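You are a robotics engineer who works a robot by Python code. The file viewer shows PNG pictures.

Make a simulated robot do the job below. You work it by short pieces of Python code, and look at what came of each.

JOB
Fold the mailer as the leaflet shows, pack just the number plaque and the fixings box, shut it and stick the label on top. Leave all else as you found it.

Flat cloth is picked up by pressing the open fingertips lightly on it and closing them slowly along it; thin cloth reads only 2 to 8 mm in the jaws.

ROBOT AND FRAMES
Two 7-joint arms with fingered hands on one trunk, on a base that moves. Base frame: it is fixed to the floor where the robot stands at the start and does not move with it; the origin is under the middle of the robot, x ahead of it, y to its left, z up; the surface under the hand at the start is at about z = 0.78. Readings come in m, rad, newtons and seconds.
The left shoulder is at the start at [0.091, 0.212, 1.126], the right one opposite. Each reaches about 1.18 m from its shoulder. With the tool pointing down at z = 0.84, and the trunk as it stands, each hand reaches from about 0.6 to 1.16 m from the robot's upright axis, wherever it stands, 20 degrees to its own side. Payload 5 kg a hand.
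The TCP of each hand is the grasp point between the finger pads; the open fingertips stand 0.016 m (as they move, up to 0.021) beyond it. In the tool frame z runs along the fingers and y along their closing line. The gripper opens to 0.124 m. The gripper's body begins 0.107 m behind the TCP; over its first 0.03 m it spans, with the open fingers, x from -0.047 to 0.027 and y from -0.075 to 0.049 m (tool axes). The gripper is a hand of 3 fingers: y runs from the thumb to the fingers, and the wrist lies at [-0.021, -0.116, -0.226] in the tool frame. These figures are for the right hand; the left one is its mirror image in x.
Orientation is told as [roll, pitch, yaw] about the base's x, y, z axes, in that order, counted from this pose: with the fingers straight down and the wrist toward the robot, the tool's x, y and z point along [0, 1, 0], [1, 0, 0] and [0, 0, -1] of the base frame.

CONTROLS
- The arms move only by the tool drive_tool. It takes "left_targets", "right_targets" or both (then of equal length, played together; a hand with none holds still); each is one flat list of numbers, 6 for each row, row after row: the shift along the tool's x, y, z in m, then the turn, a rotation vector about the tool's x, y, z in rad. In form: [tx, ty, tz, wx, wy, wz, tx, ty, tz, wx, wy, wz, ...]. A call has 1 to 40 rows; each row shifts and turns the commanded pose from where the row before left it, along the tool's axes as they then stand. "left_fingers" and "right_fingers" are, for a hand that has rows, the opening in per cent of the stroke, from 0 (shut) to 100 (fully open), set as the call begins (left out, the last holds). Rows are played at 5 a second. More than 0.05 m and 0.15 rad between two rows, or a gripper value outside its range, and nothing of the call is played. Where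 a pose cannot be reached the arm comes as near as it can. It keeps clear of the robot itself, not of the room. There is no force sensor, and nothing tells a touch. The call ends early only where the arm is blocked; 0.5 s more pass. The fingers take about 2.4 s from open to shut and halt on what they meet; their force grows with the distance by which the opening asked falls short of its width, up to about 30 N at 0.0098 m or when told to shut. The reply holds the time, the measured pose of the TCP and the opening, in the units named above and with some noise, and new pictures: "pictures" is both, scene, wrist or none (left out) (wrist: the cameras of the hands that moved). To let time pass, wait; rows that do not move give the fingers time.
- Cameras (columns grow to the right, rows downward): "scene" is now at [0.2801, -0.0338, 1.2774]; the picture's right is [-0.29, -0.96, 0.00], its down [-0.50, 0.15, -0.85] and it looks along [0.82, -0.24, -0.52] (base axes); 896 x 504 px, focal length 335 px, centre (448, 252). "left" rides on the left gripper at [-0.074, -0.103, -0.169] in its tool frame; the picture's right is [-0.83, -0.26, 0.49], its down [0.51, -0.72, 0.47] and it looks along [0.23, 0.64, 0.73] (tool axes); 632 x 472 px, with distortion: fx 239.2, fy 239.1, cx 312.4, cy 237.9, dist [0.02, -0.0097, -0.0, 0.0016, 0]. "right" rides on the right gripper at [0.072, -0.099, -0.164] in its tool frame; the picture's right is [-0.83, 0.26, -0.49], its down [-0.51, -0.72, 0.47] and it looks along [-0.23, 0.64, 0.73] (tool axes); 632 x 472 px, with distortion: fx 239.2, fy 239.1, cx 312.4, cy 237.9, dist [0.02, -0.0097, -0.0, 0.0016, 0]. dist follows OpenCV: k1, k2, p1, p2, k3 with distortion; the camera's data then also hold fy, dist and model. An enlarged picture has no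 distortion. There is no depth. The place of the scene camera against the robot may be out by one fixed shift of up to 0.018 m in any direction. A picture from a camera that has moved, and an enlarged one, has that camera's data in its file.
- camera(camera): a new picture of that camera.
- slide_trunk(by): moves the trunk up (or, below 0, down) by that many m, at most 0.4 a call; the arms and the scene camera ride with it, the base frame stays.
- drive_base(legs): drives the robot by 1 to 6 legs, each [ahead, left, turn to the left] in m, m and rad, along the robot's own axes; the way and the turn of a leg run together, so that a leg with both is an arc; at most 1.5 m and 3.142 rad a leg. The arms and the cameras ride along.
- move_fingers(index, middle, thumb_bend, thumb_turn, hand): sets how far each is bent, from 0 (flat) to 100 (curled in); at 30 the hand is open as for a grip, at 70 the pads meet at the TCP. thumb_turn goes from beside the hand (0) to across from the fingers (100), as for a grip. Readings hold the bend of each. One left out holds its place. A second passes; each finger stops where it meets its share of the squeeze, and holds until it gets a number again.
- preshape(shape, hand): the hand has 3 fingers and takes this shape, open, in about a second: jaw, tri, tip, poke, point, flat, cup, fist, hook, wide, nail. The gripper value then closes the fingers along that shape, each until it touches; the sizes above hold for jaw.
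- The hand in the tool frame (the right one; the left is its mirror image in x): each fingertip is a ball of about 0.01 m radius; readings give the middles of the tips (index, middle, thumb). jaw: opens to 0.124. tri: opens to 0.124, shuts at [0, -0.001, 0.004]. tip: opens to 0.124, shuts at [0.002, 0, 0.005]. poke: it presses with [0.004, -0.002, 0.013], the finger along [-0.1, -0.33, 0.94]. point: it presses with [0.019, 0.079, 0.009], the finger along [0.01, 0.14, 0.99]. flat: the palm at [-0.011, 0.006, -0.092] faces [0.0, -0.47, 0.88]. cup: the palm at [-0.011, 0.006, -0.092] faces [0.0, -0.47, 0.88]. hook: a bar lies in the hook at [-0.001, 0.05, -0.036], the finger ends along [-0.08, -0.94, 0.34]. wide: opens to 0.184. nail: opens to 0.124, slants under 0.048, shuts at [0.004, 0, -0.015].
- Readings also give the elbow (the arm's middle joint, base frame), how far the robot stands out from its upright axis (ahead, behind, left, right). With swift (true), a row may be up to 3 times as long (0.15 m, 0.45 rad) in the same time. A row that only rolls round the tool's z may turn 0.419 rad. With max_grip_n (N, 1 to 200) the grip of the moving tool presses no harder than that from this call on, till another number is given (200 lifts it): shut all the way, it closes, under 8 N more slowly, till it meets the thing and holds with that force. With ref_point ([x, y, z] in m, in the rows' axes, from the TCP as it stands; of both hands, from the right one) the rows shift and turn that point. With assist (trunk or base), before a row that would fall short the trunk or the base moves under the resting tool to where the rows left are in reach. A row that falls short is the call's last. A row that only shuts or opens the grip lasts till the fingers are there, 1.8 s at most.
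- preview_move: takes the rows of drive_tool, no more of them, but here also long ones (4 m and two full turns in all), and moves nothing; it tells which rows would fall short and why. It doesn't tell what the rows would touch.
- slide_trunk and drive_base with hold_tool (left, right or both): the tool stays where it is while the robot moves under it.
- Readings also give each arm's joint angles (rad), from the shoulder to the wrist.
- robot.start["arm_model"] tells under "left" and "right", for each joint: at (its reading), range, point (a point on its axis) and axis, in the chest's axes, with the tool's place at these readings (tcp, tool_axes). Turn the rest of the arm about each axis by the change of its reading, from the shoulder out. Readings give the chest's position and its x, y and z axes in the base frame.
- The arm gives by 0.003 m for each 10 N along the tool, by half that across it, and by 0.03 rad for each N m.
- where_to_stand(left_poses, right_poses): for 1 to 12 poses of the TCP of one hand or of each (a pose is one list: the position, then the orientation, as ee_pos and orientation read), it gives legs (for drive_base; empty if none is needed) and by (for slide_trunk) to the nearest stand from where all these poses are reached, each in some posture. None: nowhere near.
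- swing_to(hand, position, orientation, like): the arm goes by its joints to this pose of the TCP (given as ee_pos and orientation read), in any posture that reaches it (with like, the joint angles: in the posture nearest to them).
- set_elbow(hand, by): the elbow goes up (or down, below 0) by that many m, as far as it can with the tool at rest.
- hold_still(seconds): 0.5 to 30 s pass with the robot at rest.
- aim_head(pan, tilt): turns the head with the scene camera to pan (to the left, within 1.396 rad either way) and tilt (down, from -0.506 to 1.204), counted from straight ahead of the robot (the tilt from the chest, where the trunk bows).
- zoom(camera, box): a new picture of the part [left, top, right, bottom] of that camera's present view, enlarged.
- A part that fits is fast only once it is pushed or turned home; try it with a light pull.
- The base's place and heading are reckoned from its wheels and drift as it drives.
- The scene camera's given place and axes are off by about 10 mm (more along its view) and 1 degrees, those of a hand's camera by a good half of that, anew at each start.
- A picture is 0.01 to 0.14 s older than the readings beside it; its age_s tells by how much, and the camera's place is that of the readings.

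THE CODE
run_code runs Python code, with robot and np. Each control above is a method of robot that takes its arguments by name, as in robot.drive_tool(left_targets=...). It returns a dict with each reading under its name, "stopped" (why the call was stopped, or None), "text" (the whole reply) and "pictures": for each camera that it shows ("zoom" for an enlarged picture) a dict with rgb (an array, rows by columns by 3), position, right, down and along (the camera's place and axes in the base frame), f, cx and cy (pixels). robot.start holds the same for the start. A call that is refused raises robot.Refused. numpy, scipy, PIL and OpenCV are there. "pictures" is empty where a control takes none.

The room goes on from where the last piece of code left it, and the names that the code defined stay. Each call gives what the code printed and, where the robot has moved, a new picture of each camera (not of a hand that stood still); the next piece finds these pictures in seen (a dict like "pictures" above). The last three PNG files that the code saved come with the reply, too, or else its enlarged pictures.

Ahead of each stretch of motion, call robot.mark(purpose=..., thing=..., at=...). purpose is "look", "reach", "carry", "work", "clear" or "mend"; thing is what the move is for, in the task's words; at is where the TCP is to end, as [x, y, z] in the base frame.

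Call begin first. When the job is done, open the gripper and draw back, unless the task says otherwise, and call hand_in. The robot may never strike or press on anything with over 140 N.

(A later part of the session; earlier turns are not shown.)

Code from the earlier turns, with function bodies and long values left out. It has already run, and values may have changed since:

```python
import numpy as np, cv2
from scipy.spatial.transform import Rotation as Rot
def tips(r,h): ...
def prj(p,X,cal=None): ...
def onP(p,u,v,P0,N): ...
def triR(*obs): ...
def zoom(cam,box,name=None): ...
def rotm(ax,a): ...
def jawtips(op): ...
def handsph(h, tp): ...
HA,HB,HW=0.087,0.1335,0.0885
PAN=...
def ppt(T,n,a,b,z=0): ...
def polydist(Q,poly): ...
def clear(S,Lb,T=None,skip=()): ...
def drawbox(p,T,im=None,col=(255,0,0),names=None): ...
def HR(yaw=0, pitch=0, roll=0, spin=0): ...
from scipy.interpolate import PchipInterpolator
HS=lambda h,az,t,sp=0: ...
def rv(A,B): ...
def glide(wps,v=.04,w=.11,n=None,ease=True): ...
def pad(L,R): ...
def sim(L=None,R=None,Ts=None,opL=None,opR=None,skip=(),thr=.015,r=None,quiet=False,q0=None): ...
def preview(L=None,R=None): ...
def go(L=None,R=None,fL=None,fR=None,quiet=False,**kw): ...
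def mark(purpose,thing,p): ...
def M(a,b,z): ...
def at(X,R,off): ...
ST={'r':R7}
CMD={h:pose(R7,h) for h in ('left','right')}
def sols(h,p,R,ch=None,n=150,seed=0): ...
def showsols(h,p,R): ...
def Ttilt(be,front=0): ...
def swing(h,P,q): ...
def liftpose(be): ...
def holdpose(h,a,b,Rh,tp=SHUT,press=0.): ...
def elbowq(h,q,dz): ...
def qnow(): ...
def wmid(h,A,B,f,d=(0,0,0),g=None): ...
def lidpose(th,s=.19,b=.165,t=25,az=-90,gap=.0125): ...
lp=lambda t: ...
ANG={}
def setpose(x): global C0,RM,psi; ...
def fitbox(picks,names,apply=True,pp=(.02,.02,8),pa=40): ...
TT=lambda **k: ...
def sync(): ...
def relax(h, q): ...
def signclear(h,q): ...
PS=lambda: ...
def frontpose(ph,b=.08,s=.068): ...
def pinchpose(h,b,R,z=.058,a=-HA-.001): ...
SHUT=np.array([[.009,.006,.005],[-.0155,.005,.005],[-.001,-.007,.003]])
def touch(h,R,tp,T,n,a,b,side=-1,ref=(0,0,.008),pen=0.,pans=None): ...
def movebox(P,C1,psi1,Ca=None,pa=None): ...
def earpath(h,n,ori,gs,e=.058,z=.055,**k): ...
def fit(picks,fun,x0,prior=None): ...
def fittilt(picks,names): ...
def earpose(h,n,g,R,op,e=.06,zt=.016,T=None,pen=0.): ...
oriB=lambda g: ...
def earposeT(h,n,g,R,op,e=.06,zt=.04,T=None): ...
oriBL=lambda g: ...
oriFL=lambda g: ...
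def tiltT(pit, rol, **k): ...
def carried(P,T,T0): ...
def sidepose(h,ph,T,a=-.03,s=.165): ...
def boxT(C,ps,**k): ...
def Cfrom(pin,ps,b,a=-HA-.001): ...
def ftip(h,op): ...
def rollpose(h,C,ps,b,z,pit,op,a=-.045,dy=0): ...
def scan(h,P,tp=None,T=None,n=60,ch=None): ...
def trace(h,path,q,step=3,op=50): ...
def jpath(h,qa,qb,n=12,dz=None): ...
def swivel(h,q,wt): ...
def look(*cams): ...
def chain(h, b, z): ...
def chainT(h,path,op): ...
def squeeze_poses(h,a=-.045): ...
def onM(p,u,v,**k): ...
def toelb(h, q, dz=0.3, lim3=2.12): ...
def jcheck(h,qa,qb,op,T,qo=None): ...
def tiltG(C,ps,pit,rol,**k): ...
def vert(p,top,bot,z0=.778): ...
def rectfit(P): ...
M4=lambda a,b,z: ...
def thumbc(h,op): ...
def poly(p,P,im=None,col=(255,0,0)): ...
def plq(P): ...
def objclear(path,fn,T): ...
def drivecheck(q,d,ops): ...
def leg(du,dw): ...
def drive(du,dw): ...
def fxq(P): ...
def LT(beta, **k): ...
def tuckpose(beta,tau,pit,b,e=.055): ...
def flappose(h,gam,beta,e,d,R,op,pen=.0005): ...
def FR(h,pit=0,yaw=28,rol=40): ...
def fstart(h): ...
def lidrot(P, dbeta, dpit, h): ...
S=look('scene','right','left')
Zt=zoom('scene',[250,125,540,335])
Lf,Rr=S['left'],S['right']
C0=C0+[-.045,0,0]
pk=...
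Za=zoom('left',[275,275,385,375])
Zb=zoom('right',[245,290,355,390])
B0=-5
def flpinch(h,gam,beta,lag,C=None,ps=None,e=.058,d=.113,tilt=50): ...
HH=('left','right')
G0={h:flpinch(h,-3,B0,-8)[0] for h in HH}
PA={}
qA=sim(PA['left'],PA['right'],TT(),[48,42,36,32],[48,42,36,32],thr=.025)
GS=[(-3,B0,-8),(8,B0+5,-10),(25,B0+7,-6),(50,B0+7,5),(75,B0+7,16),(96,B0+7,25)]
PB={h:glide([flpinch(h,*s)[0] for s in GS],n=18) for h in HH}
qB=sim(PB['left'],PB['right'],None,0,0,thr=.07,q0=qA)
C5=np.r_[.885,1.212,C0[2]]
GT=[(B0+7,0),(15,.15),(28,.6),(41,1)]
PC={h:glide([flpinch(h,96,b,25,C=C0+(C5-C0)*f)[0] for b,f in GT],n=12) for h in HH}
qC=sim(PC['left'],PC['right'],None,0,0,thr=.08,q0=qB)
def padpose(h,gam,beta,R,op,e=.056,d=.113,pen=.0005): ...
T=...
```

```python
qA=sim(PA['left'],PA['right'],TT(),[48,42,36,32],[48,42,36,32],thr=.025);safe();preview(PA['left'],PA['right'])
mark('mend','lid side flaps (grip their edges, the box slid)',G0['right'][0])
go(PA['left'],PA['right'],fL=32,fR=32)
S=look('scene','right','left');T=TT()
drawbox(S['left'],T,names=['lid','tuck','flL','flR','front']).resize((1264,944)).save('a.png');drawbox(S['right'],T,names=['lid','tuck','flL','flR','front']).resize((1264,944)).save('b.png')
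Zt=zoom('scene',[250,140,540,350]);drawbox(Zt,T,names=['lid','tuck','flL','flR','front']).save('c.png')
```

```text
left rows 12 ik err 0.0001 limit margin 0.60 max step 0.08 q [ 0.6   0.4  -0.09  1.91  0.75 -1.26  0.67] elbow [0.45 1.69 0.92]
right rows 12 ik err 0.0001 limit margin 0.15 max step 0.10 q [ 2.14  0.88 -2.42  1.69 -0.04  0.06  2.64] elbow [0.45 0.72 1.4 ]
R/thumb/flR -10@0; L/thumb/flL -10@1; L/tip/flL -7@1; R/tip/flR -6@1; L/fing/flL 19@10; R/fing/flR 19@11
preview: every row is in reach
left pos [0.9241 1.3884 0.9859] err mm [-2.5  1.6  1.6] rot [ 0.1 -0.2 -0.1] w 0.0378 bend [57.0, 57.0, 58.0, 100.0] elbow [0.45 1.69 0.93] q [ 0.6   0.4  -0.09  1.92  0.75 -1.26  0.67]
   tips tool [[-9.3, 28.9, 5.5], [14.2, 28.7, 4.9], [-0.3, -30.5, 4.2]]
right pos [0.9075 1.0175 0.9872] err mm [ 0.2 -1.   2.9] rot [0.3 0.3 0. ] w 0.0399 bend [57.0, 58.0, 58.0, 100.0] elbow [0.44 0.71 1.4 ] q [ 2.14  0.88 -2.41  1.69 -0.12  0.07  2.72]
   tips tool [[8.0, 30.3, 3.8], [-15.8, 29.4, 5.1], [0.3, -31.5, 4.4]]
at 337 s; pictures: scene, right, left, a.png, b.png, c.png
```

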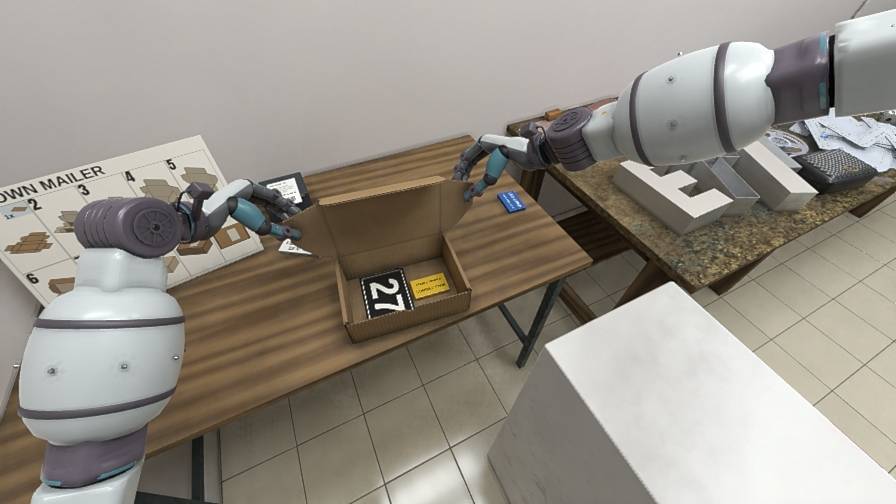

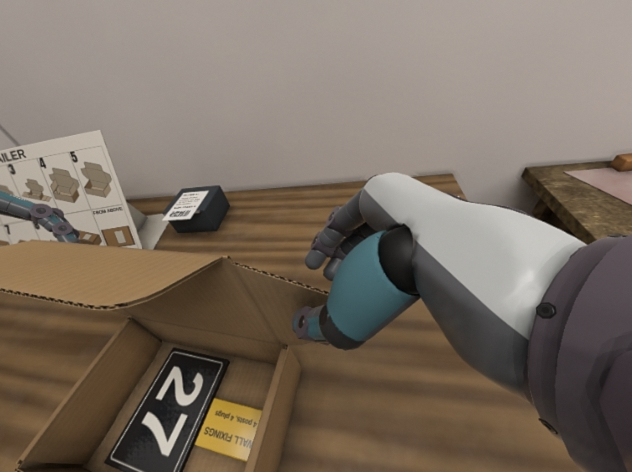

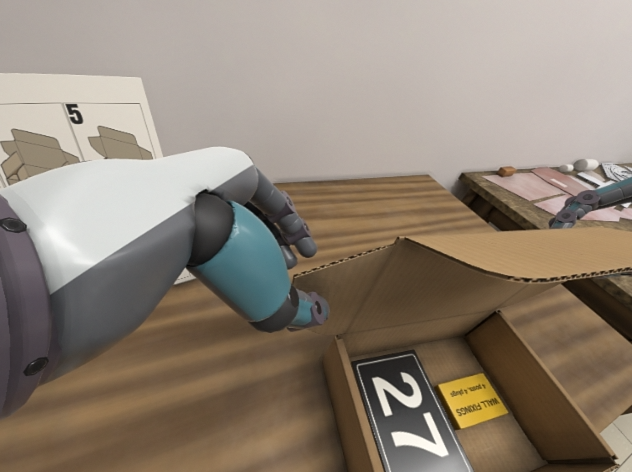

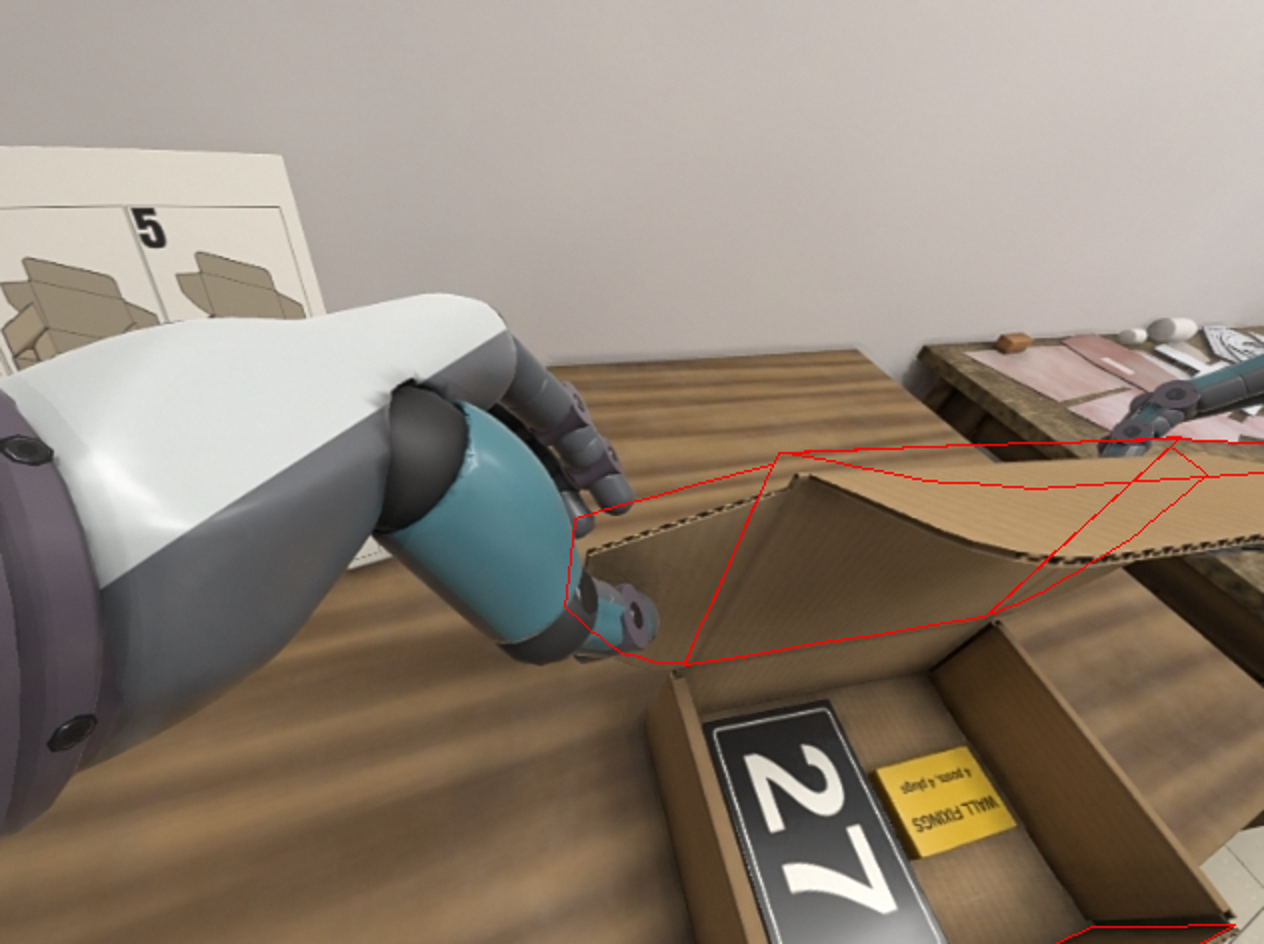

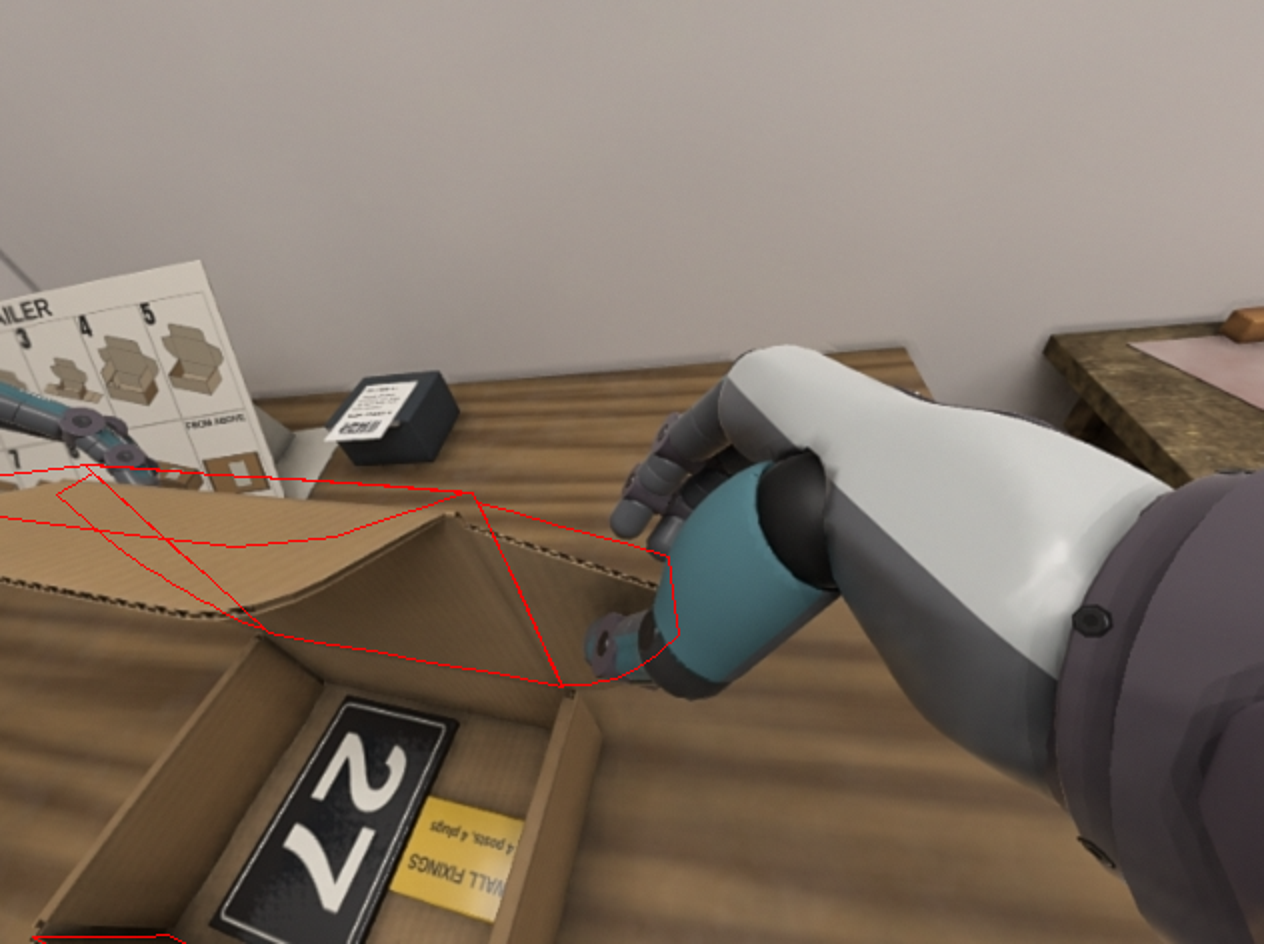

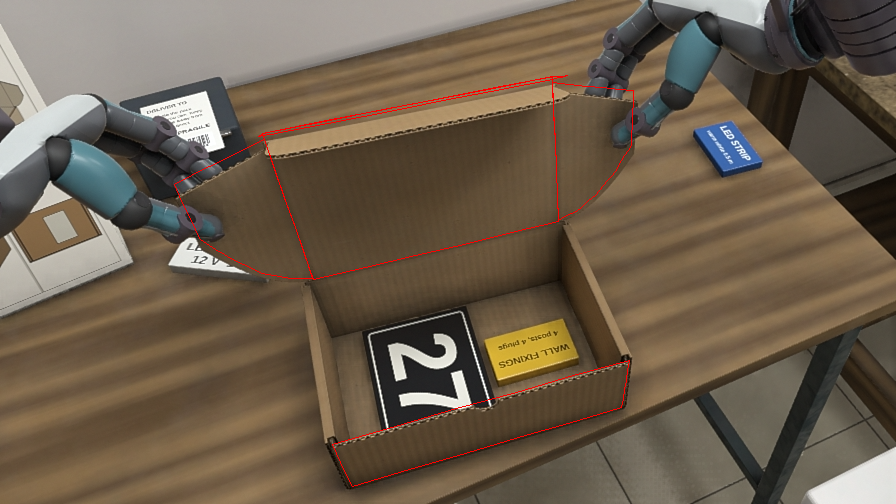

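```python
import inspect
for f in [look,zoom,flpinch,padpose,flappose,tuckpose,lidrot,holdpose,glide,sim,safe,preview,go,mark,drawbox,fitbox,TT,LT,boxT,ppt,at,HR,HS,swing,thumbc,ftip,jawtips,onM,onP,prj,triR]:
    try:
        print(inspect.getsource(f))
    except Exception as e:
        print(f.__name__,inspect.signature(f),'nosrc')
print(ANG,B0,C0,PS())
```

```text
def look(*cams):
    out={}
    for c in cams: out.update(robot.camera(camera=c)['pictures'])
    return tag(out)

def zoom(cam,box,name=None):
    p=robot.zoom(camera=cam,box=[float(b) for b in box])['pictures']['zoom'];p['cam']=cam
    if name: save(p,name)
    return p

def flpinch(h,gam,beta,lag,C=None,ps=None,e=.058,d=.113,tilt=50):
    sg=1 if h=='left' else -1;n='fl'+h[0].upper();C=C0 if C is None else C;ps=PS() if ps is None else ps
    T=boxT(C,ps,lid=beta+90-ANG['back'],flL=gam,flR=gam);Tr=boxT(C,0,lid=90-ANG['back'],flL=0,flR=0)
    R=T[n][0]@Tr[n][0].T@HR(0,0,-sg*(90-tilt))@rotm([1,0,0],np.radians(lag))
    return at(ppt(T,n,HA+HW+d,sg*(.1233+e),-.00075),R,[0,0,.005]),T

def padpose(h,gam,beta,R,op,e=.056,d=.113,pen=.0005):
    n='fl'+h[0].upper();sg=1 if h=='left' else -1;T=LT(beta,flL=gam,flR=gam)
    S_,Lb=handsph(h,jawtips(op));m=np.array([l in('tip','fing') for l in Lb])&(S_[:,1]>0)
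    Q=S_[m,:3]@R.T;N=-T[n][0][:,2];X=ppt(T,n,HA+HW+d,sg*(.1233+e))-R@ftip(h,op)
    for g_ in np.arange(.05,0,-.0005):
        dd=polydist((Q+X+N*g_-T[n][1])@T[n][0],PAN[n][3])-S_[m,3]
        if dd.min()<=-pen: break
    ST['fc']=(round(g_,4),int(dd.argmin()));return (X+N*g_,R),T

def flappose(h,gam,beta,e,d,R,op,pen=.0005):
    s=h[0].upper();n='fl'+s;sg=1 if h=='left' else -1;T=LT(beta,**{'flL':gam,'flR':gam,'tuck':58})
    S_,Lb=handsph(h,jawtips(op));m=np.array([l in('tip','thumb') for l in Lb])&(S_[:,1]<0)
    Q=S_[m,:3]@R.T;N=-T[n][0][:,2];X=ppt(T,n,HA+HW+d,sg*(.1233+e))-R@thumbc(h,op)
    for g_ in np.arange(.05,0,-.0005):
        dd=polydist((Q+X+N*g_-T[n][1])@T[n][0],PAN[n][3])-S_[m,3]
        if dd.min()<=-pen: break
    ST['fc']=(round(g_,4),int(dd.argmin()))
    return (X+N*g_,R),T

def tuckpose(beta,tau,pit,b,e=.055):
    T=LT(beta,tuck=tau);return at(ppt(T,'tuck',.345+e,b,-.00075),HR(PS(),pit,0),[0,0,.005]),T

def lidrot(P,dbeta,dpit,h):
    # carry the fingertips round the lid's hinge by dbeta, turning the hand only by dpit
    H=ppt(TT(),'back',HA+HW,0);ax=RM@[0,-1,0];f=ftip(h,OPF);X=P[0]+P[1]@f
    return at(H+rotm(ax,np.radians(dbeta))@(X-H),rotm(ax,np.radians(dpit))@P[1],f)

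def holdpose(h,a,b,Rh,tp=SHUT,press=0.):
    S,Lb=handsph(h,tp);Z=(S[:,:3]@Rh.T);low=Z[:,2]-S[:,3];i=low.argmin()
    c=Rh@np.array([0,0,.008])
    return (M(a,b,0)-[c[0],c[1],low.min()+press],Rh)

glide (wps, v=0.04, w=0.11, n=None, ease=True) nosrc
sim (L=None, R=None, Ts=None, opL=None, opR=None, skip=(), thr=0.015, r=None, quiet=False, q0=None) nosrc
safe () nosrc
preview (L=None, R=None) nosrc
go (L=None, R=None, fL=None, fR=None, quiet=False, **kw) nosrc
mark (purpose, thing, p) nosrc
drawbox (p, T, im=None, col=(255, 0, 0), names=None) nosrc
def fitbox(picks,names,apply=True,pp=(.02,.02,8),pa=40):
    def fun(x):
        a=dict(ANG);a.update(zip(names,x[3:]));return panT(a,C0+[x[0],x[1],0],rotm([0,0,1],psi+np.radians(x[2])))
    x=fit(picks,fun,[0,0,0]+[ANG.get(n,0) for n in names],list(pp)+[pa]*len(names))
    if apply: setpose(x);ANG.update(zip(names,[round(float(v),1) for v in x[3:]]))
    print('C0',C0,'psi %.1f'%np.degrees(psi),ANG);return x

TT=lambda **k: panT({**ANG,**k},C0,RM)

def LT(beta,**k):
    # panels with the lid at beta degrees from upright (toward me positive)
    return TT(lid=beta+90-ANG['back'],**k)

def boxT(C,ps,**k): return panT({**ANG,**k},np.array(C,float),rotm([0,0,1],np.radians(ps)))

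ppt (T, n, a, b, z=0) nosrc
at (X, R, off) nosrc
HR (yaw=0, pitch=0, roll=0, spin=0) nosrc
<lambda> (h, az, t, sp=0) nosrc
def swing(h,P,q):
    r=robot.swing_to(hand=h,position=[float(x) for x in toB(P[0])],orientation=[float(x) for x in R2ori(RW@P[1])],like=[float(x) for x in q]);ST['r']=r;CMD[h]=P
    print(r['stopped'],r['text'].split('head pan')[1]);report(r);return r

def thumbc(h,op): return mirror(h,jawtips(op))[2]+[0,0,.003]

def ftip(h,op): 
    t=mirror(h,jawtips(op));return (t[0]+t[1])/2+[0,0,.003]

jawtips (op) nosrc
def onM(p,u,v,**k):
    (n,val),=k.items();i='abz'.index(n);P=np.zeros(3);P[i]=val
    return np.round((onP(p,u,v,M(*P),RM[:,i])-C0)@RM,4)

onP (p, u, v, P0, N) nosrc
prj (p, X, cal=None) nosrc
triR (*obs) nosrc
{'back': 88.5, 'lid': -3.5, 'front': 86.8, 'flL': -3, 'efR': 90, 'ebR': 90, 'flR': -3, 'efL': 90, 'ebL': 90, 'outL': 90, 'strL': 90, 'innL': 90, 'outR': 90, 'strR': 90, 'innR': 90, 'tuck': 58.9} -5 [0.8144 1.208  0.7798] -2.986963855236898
at 337 s; pictures: none, as the robot has not moved
```

```python
P_=look('scene','left','right')
from PIL import Image
for c in P_:
    Image.fromarray(P_[c]['rgb']).save(f'cur_{c}.png')
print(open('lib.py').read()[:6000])
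```

```text
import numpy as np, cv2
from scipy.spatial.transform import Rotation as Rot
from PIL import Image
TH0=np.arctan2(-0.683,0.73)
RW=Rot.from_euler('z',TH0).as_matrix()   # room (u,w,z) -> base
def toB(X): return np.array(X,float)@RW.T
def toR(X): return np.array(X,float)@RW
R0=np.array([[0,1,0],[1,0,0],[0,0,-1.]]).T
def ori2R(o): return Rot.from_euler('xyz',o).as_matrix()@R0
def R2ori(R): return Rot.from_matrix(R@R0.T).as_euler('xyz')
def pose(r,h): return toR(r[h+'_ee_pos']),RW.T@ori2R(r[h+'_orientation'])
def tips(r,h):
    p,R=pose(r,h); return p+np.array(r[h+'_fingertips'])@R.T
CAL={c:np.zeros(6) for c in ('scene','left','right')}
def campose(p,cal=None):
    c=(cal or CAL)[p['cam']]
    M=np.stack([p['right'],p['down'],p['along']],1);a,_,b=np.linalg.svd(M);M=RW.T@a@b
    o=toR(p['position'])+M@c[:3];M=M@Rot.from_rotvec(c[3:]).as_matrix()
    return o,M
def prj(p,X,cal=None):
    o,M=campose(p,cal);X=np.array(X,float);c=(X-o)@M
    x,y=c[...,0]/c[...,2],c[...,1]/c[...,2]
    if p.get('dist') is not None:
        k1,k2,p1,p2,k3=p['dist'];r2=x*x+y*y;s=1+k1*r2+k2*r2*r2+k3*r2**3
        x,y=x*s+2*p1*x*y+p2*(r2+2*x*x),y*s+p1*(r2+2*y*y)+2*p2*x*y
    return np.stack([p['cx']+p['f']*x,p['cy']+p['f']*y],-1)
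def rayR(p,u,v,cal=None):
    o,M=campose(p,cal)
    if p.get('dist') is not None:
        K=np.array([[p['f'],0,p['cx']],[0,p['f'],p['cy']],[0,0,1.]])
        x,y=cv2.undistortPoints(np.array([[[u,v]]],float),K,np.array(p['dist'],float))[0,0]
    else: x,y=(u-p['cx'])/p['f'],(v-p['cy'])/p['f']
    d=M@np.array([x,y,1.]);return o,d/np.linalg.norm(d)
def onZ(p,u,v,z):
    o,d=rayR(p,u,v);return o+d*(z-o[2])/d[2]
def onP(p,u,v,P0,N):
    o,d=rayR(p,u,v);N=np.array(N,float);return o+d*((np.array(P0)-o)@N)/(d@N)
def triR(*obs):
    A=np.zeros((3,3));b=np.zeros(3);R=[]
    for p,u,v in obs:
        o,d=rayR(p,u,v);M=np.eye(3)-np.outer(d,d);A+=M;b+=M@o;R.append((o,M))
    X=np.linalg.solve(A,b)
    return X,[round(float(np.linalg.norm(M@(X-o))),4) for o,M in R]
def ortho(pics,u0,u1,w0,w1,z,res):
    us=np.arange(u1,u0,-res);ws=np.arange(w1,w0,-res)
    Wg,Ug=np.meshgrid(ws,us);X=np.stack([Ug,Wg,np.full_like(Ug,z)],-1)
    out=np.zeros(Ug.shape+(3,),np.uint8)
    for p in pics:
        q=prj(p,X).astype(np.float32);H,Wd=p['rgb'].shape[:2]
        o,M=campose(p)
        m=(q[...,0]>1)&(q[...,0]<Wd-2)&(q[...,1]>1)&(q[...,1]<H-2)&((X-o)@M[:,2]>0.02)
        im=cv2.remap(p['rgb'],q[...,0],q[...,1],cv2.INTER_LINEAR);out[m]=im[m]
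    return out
at 337 s; pictures: cur_scene.png, cur_left.png, cur_right.png
```

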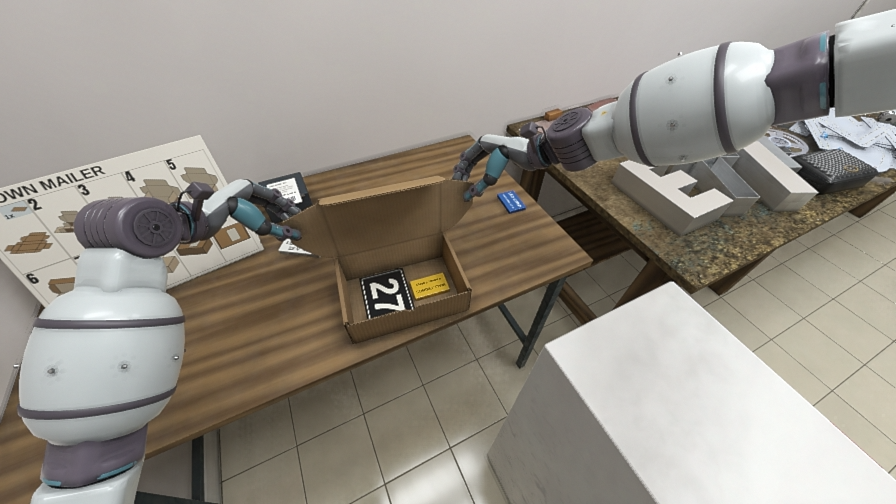

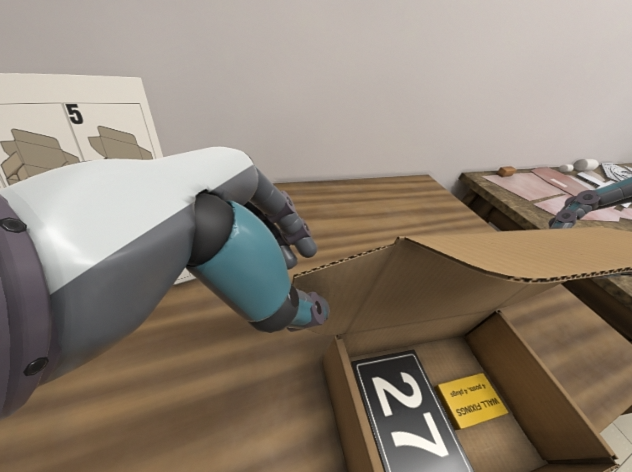

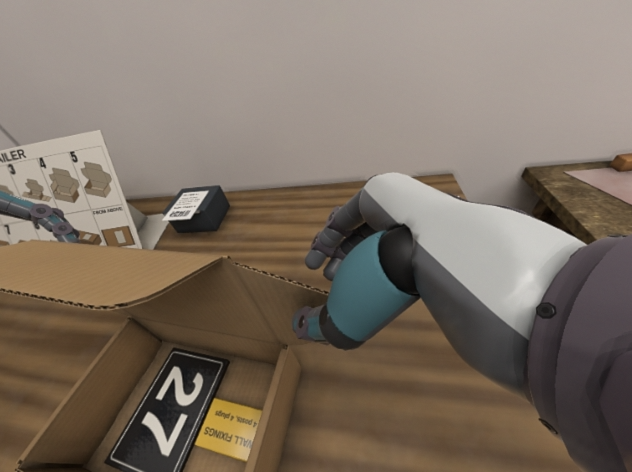

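```python
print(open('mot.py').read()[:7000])
ims=[]
for beta in (-5,0):
    T=LT(beta)
    for c in ('left','right'):
        ims.append(drawbox(P_[c],T,names=['lid','flL','flR','tuck','front','back']))
W=Image.new('RGB',(632*2,472*2))
for i,im in enumerate(ims): W.paste(im,((i%2)*632,(i//2)*472))
W.save('ov.png')
Z=zoom('scene',[240,130,540,350]);drawbox(Z,LT(-1),names=['lid','flL','flR','tuck','front','back']).save('ov2.png')
```

```text
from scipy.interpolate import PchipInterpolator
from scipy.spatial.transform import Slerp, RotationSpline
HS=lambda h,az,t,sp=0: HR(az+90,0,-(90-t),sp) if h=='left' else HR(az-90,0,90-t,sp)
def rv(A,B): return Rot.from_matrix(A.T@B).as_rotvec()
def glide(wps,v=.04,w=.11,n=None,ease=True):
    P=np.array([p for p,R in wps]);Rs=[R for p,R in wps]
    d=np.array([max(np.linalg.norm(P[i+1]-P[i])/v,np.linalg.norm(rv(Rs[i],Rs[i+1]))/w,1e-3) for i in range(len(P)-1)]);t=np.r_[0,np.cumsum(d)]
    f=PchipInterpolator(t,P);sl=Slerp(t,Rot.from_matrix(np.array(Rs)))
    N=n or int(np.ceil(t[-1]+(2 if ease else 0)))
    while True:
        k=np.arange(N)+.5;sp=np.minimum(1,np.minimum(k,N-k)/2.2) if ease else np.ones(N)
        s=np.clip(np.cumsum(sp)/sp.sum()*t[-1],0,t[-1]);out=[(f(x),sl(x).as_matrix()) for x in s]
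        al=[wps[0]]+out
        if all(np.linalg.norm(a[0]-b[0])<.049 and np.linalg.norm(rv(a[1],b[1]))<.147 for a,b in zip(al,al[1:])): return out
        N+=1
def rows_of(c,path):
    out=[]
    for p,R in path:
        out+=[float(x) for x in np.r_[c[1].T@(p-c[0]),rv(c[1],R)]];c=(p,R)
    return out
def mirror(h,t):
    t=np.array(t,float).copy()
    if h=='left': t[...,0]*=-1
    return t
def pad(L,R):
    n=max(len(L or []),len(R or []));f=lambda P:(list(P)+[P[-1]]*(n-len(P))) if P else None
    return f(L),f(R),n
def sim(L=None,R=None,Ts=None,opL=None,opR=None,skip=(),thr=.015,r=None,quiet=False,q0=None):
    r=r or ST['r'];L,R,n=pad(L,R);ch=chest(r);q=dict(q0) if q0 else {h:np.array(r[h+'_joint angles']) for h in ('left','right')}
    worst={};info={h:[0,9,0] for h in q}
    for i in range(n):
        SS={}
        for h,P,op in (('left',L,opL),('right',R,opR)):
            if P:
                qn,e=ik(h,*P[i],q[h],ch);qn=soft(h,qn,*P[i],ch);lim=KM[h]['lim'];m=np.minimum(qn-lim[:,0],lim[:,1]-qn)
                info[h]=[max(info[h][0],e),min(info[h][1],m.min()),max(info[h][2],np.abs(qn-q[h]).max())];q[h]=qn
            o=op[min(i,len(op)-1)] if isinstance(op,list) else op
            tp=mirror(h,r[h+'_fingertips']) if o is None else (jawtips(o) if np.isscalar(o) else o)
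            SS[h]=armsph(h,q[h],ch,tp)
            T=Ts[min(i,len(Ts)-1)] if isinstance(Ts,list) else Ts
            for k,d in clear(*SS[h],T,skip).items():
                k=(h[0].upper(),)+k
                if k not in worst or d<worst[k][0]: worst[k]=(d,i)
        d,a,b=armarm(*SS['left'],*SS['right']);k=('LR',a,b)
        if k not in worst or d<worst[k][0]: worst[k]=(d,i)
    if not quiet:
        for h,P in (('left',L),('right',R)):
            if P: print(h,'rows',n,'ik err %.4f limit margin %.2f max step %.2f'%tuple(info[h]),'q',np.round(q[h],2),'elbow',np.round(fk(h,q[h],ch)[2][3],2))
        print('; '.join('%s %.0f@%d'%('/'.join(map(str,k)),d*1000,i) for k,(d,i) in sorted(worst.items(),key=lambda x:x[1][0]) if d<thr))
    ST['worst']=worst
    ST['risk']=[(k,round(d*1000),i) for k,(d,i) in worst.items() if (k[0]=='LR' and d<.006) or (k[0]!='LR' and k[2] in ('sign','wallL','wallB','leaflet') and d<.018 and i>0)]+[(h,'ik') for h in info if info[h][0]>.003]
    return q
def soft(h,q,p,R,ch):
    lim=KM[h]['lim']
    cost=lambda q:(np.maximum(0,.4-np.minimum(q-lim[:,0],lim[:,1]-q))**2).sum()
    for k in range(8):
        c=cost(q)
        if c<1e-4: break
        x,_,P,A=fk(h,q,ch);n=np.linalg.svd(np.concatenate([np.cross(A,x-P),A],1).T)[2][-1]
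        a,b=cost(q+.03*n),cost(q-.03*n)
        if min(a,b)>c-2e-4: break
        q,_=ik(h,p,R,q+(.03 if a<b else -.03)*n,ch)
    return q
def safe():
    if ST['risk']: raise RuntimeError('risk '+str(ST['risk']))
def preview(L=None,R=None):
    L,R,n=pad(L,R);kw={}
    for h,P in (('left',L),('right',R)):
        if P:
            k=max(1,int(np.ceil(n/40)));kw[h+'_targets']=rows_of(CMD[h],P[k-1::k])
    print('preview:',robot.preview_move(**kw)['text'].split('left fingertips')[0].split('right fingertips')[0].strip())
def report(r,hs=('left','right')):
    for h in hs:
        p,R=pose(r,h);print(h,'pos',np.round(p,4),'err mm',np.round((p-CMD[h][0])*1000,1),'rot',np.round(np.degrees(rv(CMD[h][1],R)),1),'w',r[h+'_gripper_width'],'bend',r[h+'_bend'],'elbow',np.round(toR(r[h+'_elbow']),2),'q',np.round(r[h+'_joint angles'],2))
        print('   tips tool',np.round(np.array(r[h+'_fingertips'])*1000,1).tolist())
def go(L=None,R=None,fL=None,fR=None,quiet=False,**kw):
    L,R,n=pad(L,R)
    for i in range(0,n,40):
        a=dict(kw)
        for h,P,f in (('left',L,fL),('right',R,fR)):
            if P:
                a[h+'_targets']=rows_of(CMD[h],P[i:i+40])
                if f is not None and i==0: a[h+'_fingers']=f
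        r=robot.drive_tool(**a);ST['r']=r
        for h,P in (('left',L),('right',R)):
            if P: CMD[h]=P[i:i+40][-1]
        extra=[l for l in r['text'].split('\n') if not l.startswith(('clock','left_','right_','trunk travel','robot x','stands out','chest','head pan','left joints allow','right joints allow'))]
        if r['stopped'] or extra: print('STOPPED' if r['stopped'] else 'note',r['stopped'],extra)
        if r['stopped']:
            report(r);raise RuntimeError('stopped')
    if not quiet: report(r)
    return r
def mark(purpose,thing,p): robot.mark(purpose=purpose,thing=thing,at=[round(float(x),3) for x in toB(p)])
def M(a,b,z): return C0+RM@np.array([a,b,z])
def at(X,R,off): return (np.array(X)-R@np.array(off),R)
at 337 s; pictures: ov.png, ov2.png
```

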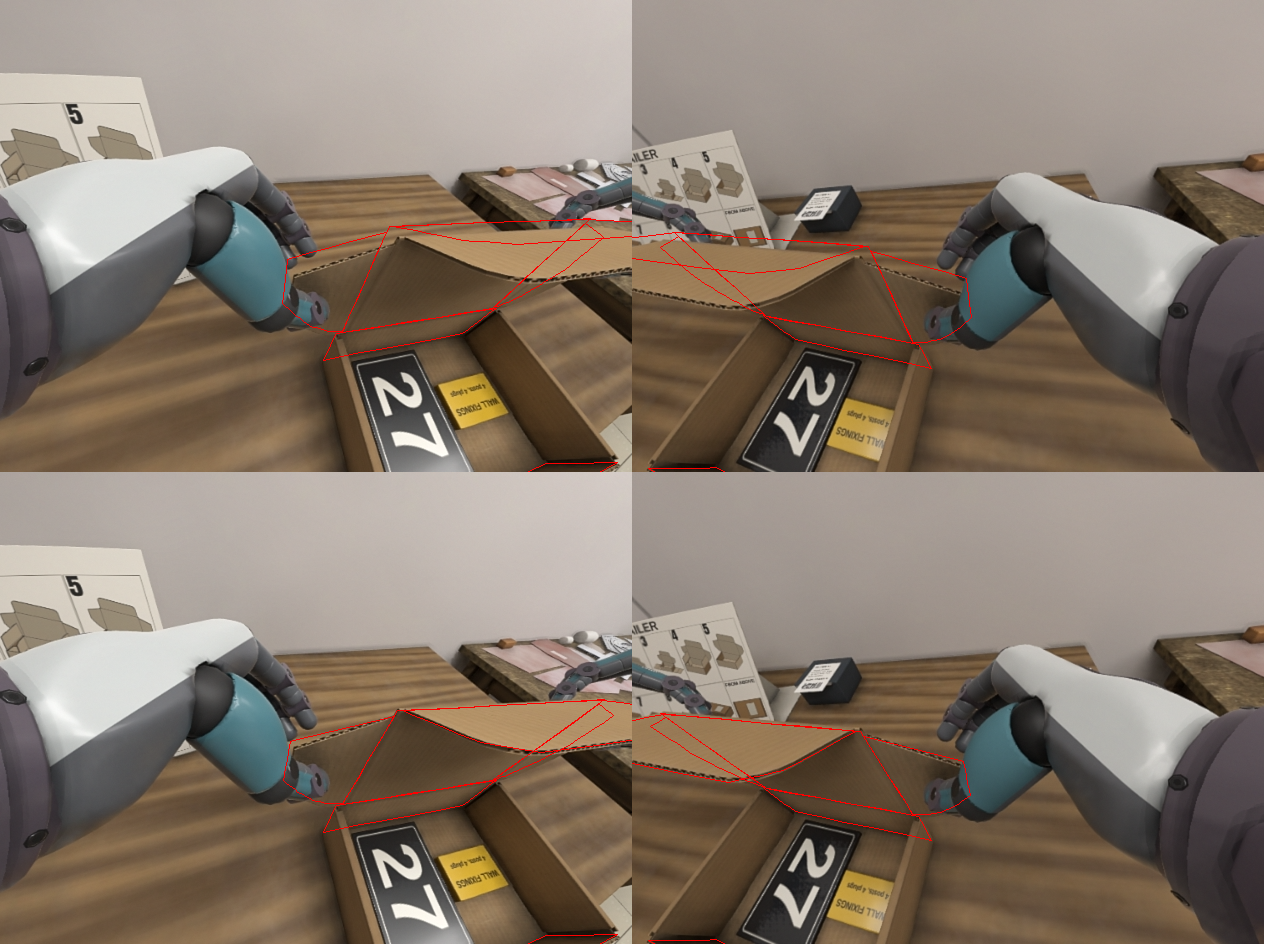

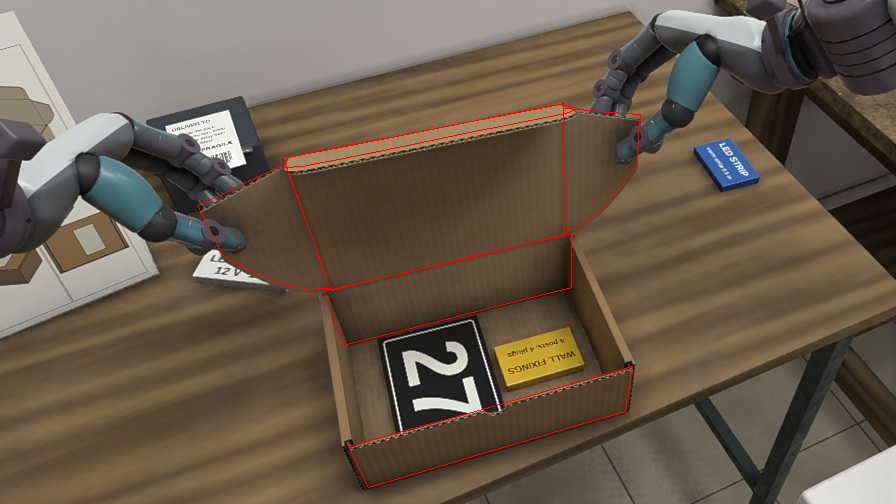

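```python
B1=-0.5
G1={h:flpinch(h,-3,B1,-8)[0] for h in ('left','right')}
for h in G1: print(h,G1[h][0],CMD[h][0])
PL=glide([CMD['left'],G1['left']],n=4)+[G1['left']]*5
PR=glide([CMD['right'],G1['right']],n=4)+[G1['right']]*5
GS1=[(-3,B1,-8),(8,1,-8),(25,2,2),(45,2,14),(62,2,24)]
def interp(GS,n):
    G=np.array(GS,float);d=np.r_[0,np.cumsum(np.abs(np.diff(G,axis=0)).max(1))]
    k=np.arange(n)+.5;sp=np.minimum(1,np.minimum(k,n-k)/2.2);s=np.cumsum(sp)/sp.sum()*d[-1]
    return PchipInterpolator(d,G)(np.clip(s,0,d[-1]))
GG=interp(GS1,13)
FL=[flpinch('left',*g)[0] for g in GG];FR=[flpinch('right',*g)[0] for g in GG];TS=[flpinch('left',*g)[1] for g in GG]
q=sim(PL+FL,PR+FR,[LT(B1)]*len(PL)+TS,SHUT,SHUT,thr=.03);safe();preview(PL+FL,PR+FR)
print([round(float(np.linalg.norm(rv(a[1],b[1]))),3) for a,b in zip(FL,FL[1:])])
```

```text
left [0.9174 1.3873 0.985 ] [0.9266 1.3868 0.9843]
right [0.8982 1.019  0.985 ] [0.9074 1.0185 0.9843]
left rows 22 ik err 0.0002 limit margin 0.31 max step 0.14 q [ 0.45  0.02 -0.07  2.21  0.   -1.6   1.34] elbow [0.36 1.52 0.87]
right rows 22 ik err 0.0002 limit margin 0.16 max step 0.17 q [ 1.89  1.04 -2.02  2.09  0.56 -0.81  2.61] elbow [0.39 0.68 1.33]
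L/tip/flL -10@0; R/tip/flR -10@0; R/thumb/flR -9@21; L/thumb/flL -9@21; R/fing/flR -5@9; L/fing/flL -5@3
preview: every row is in reach
[0.072, 0.105, 0.082, 0.077, 0.079, 0.08, 0.08, 0.08, 0.08, 0.081, 0.055, 0.018]
at 337 s; pictures: scene
```

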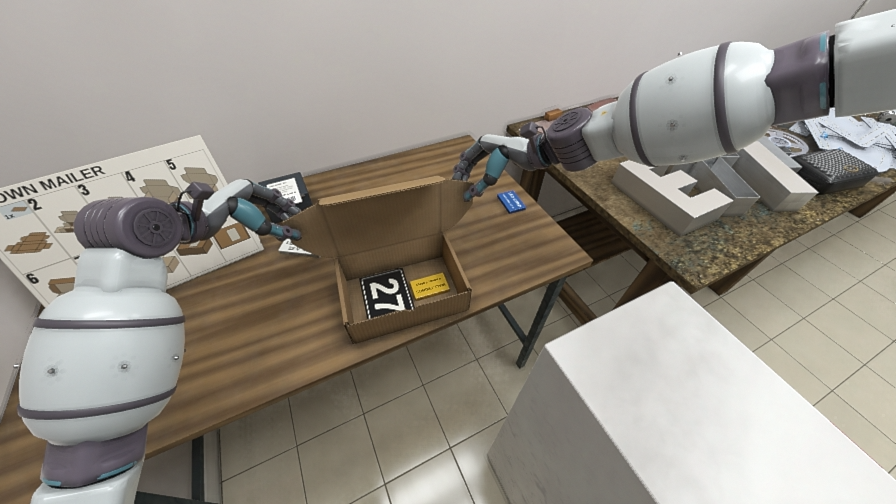

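```python
mark('reach','side flaps of the lid',G1['left'][0])
r=go(PL,PR,0,0,max_grip_n=18)
```

```text
left pos [0.9158 1.3886 0.9845] err mm [-1.7  1.3 -0.5] rot [ 0.2 -0.1 -0.2] w 0.0 bend [70.0, 71.0, 69.0, 100.0] elbow [0.42 1.69 0.92] q [ 0.55  0.4  -0.08  1.96  0.73 -1.19  0.64]
   tips tool [[-8.8, 6.4, 5.2], [15.8, 6.5, 4.0], [-0.4, -12.0, 3.6]]
right pos [0.8975 1.0175 0.9866] err mm [-0.7 -1.5  1.6] rot [0.3 0.  0.1] w 0.0 bend [70.0, 71.0, 70.0, 100.0] elbow [0.42 0.7  1.38] q [ 2.08  0.96 -2.32  1.74 -0.16  0.01  2.65]
   tips tool [[8.2, 6.9, 4.8], [-15.4, 6.8, 5.0], [-0.4, -10.5, 3.6]]
at 339 s; pictures: scene, right, left
```

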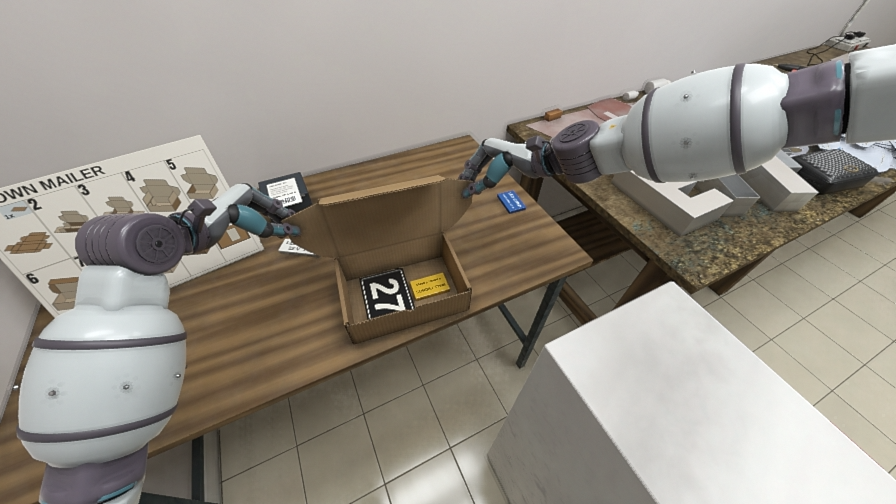

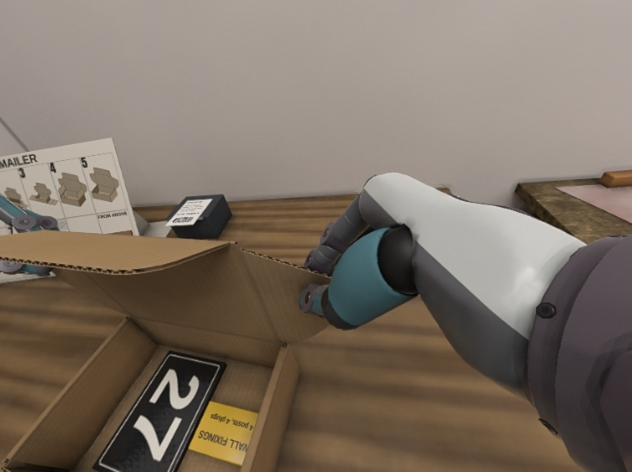

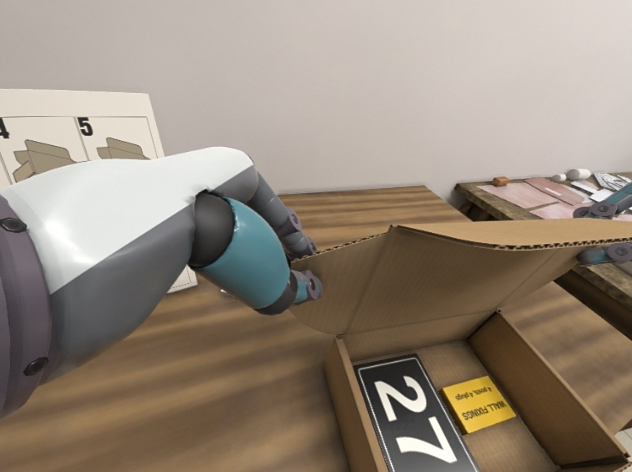

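```python
z1=zoom('scene',[250,170,360,270]);z2=zoom('scene',[420,130,530,230]);z3=zoom('left',[230,200,380,330]);z4=zoom('right',[240,210,390,340])
W=Image.new('RGB',(1400,1260))
for i,z in enumerate((z1,z2,z3,z4)):
    W.paste(Image.fromarray(z['rgb']).resize((700,630)),((i%2)*700,(i//2)*630))
W.save('ov.png')
```

```text
at 339 s; pictures: ov.png
```

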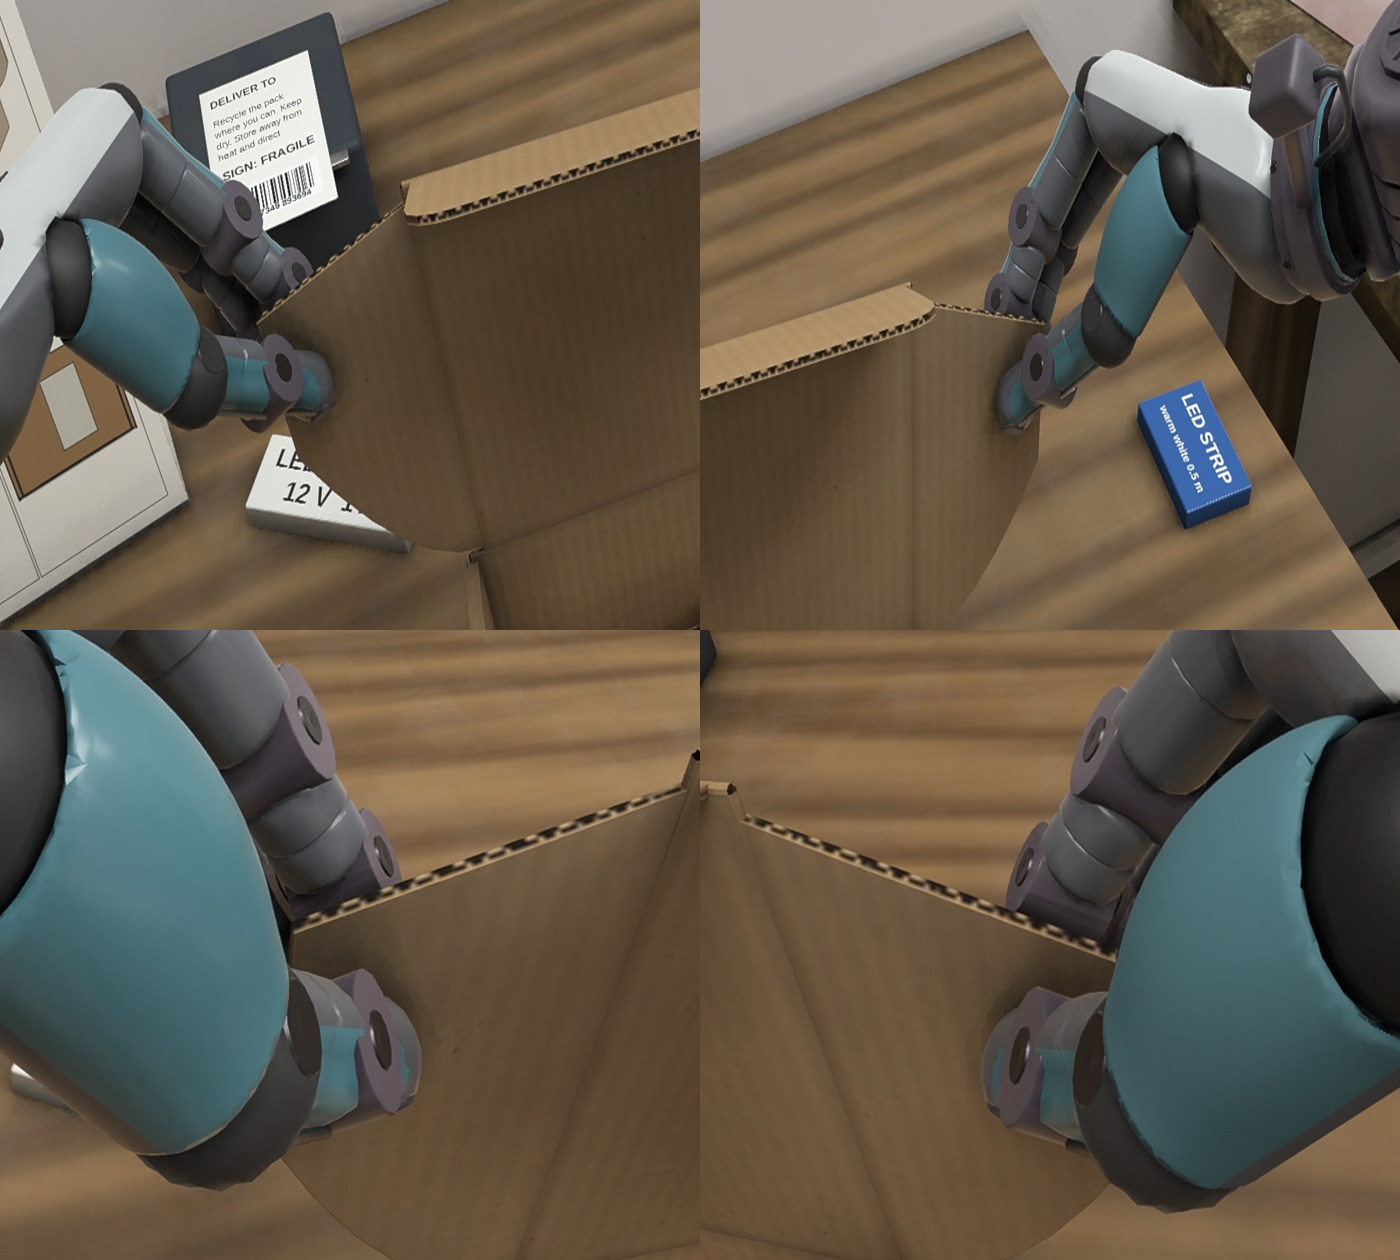

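```python
q=sim(FL,FR,TS,SHUT,SHUT,thr=.03);safe();preview(FL,FR)
mark('work','side flaps of the lid',FL[-1][0])
r=go(FL,FR)
```

```text
left rows 13 ik err 0.0002 limit margin 0.31 max step 0.14 q [ 0.45  0.02 -0.07  2.21  0.   -1.6   1.34] elbow [0.36 1.52 0.87]
right rows 13 ik err 0.0002 limit margin 0.26 max step 0.17 q [ 1.89  1.04 -2.02  2.09  0.56 -0.81  2.61] elbow [0.39 0.68 1.33]
R/thumb/flR -9@12; L/thumb/flL -9@12; L/tip/flL -7@12; R/tip/flR -7@11; R/fing/flR -5@0; L/fing/flL -5@0
preview: every row is in reach
left pos [0.8542 1.3659 0.9846] err mm [-1.   5.4  1.7] rot [-0.8  0.2 -0.3] w 0.0 bend [70.0, 71.0, 68.0, 100.0] elbow [0.39 1.61 0.88] q [ 0.48  0.22 -0.19  2.21  0.09 -1.61  1.56]
   tips tool [[-9.3, 5.4, 5.5], [15.0, 6.7, 3.2], [-0.3, -13.4, 3.4]]
right pos [0.8386 1.0463 0.9869] err mm [-0.5 -5.8  4. ] rot [-1.3 -0.6 -0. ] w 0.0 bend [71.0, 71.0, 69.0, 100.0] elbow [0.4  0.68 1.33] q [ 1.93  1.04 -2.06  2.1   0.56 -0.83  2.62]
   tips tool [[7.9, 5.4, 5.0], [-15.2, 7.7, 3.8], [0.0, -12.0, 4.2]]
at 342 s; pictures: scene, right, left
```

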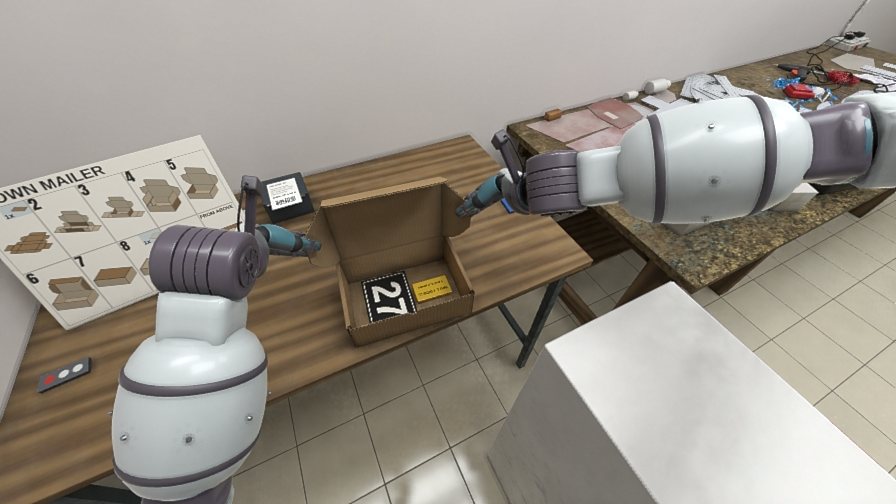

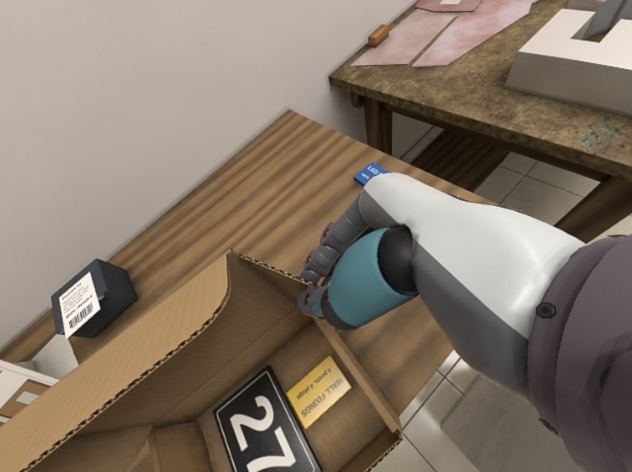

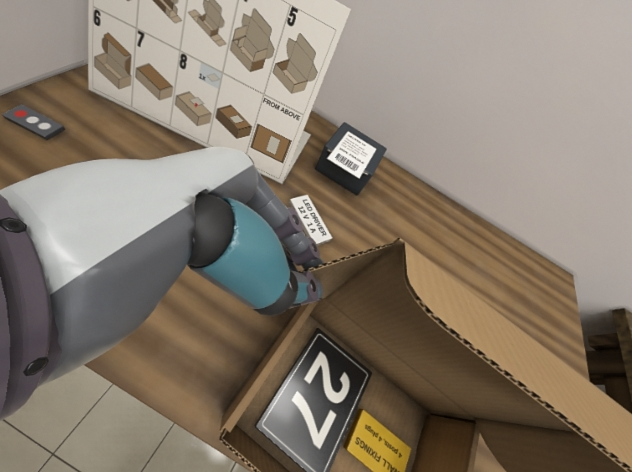

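```python
Zs=zoom('scene',[280,150,520,360]);Zl=zoom('left',[190,200,560,472]);Zr=zoom('right',[100,220,440,472])
T=LT(2,flL=58,flR=58)
nm=['lid','flL','flR','tuck','front','back']
drawbox(Zs,T,names=nm).save('a.png');drawbox(Zl,T,names=nm).save('b.png');drawbox(Zr,T,names=nm).save('c.png')
print(Zs['rgb'].shape,Zl['rgb'].shape,Zr['rgb'].shape)
```

```text
(504, 896, 3) (472, 632, 3) (472, 632, 3)
at 342 s; pictures: a.png, b.png, c.png
```

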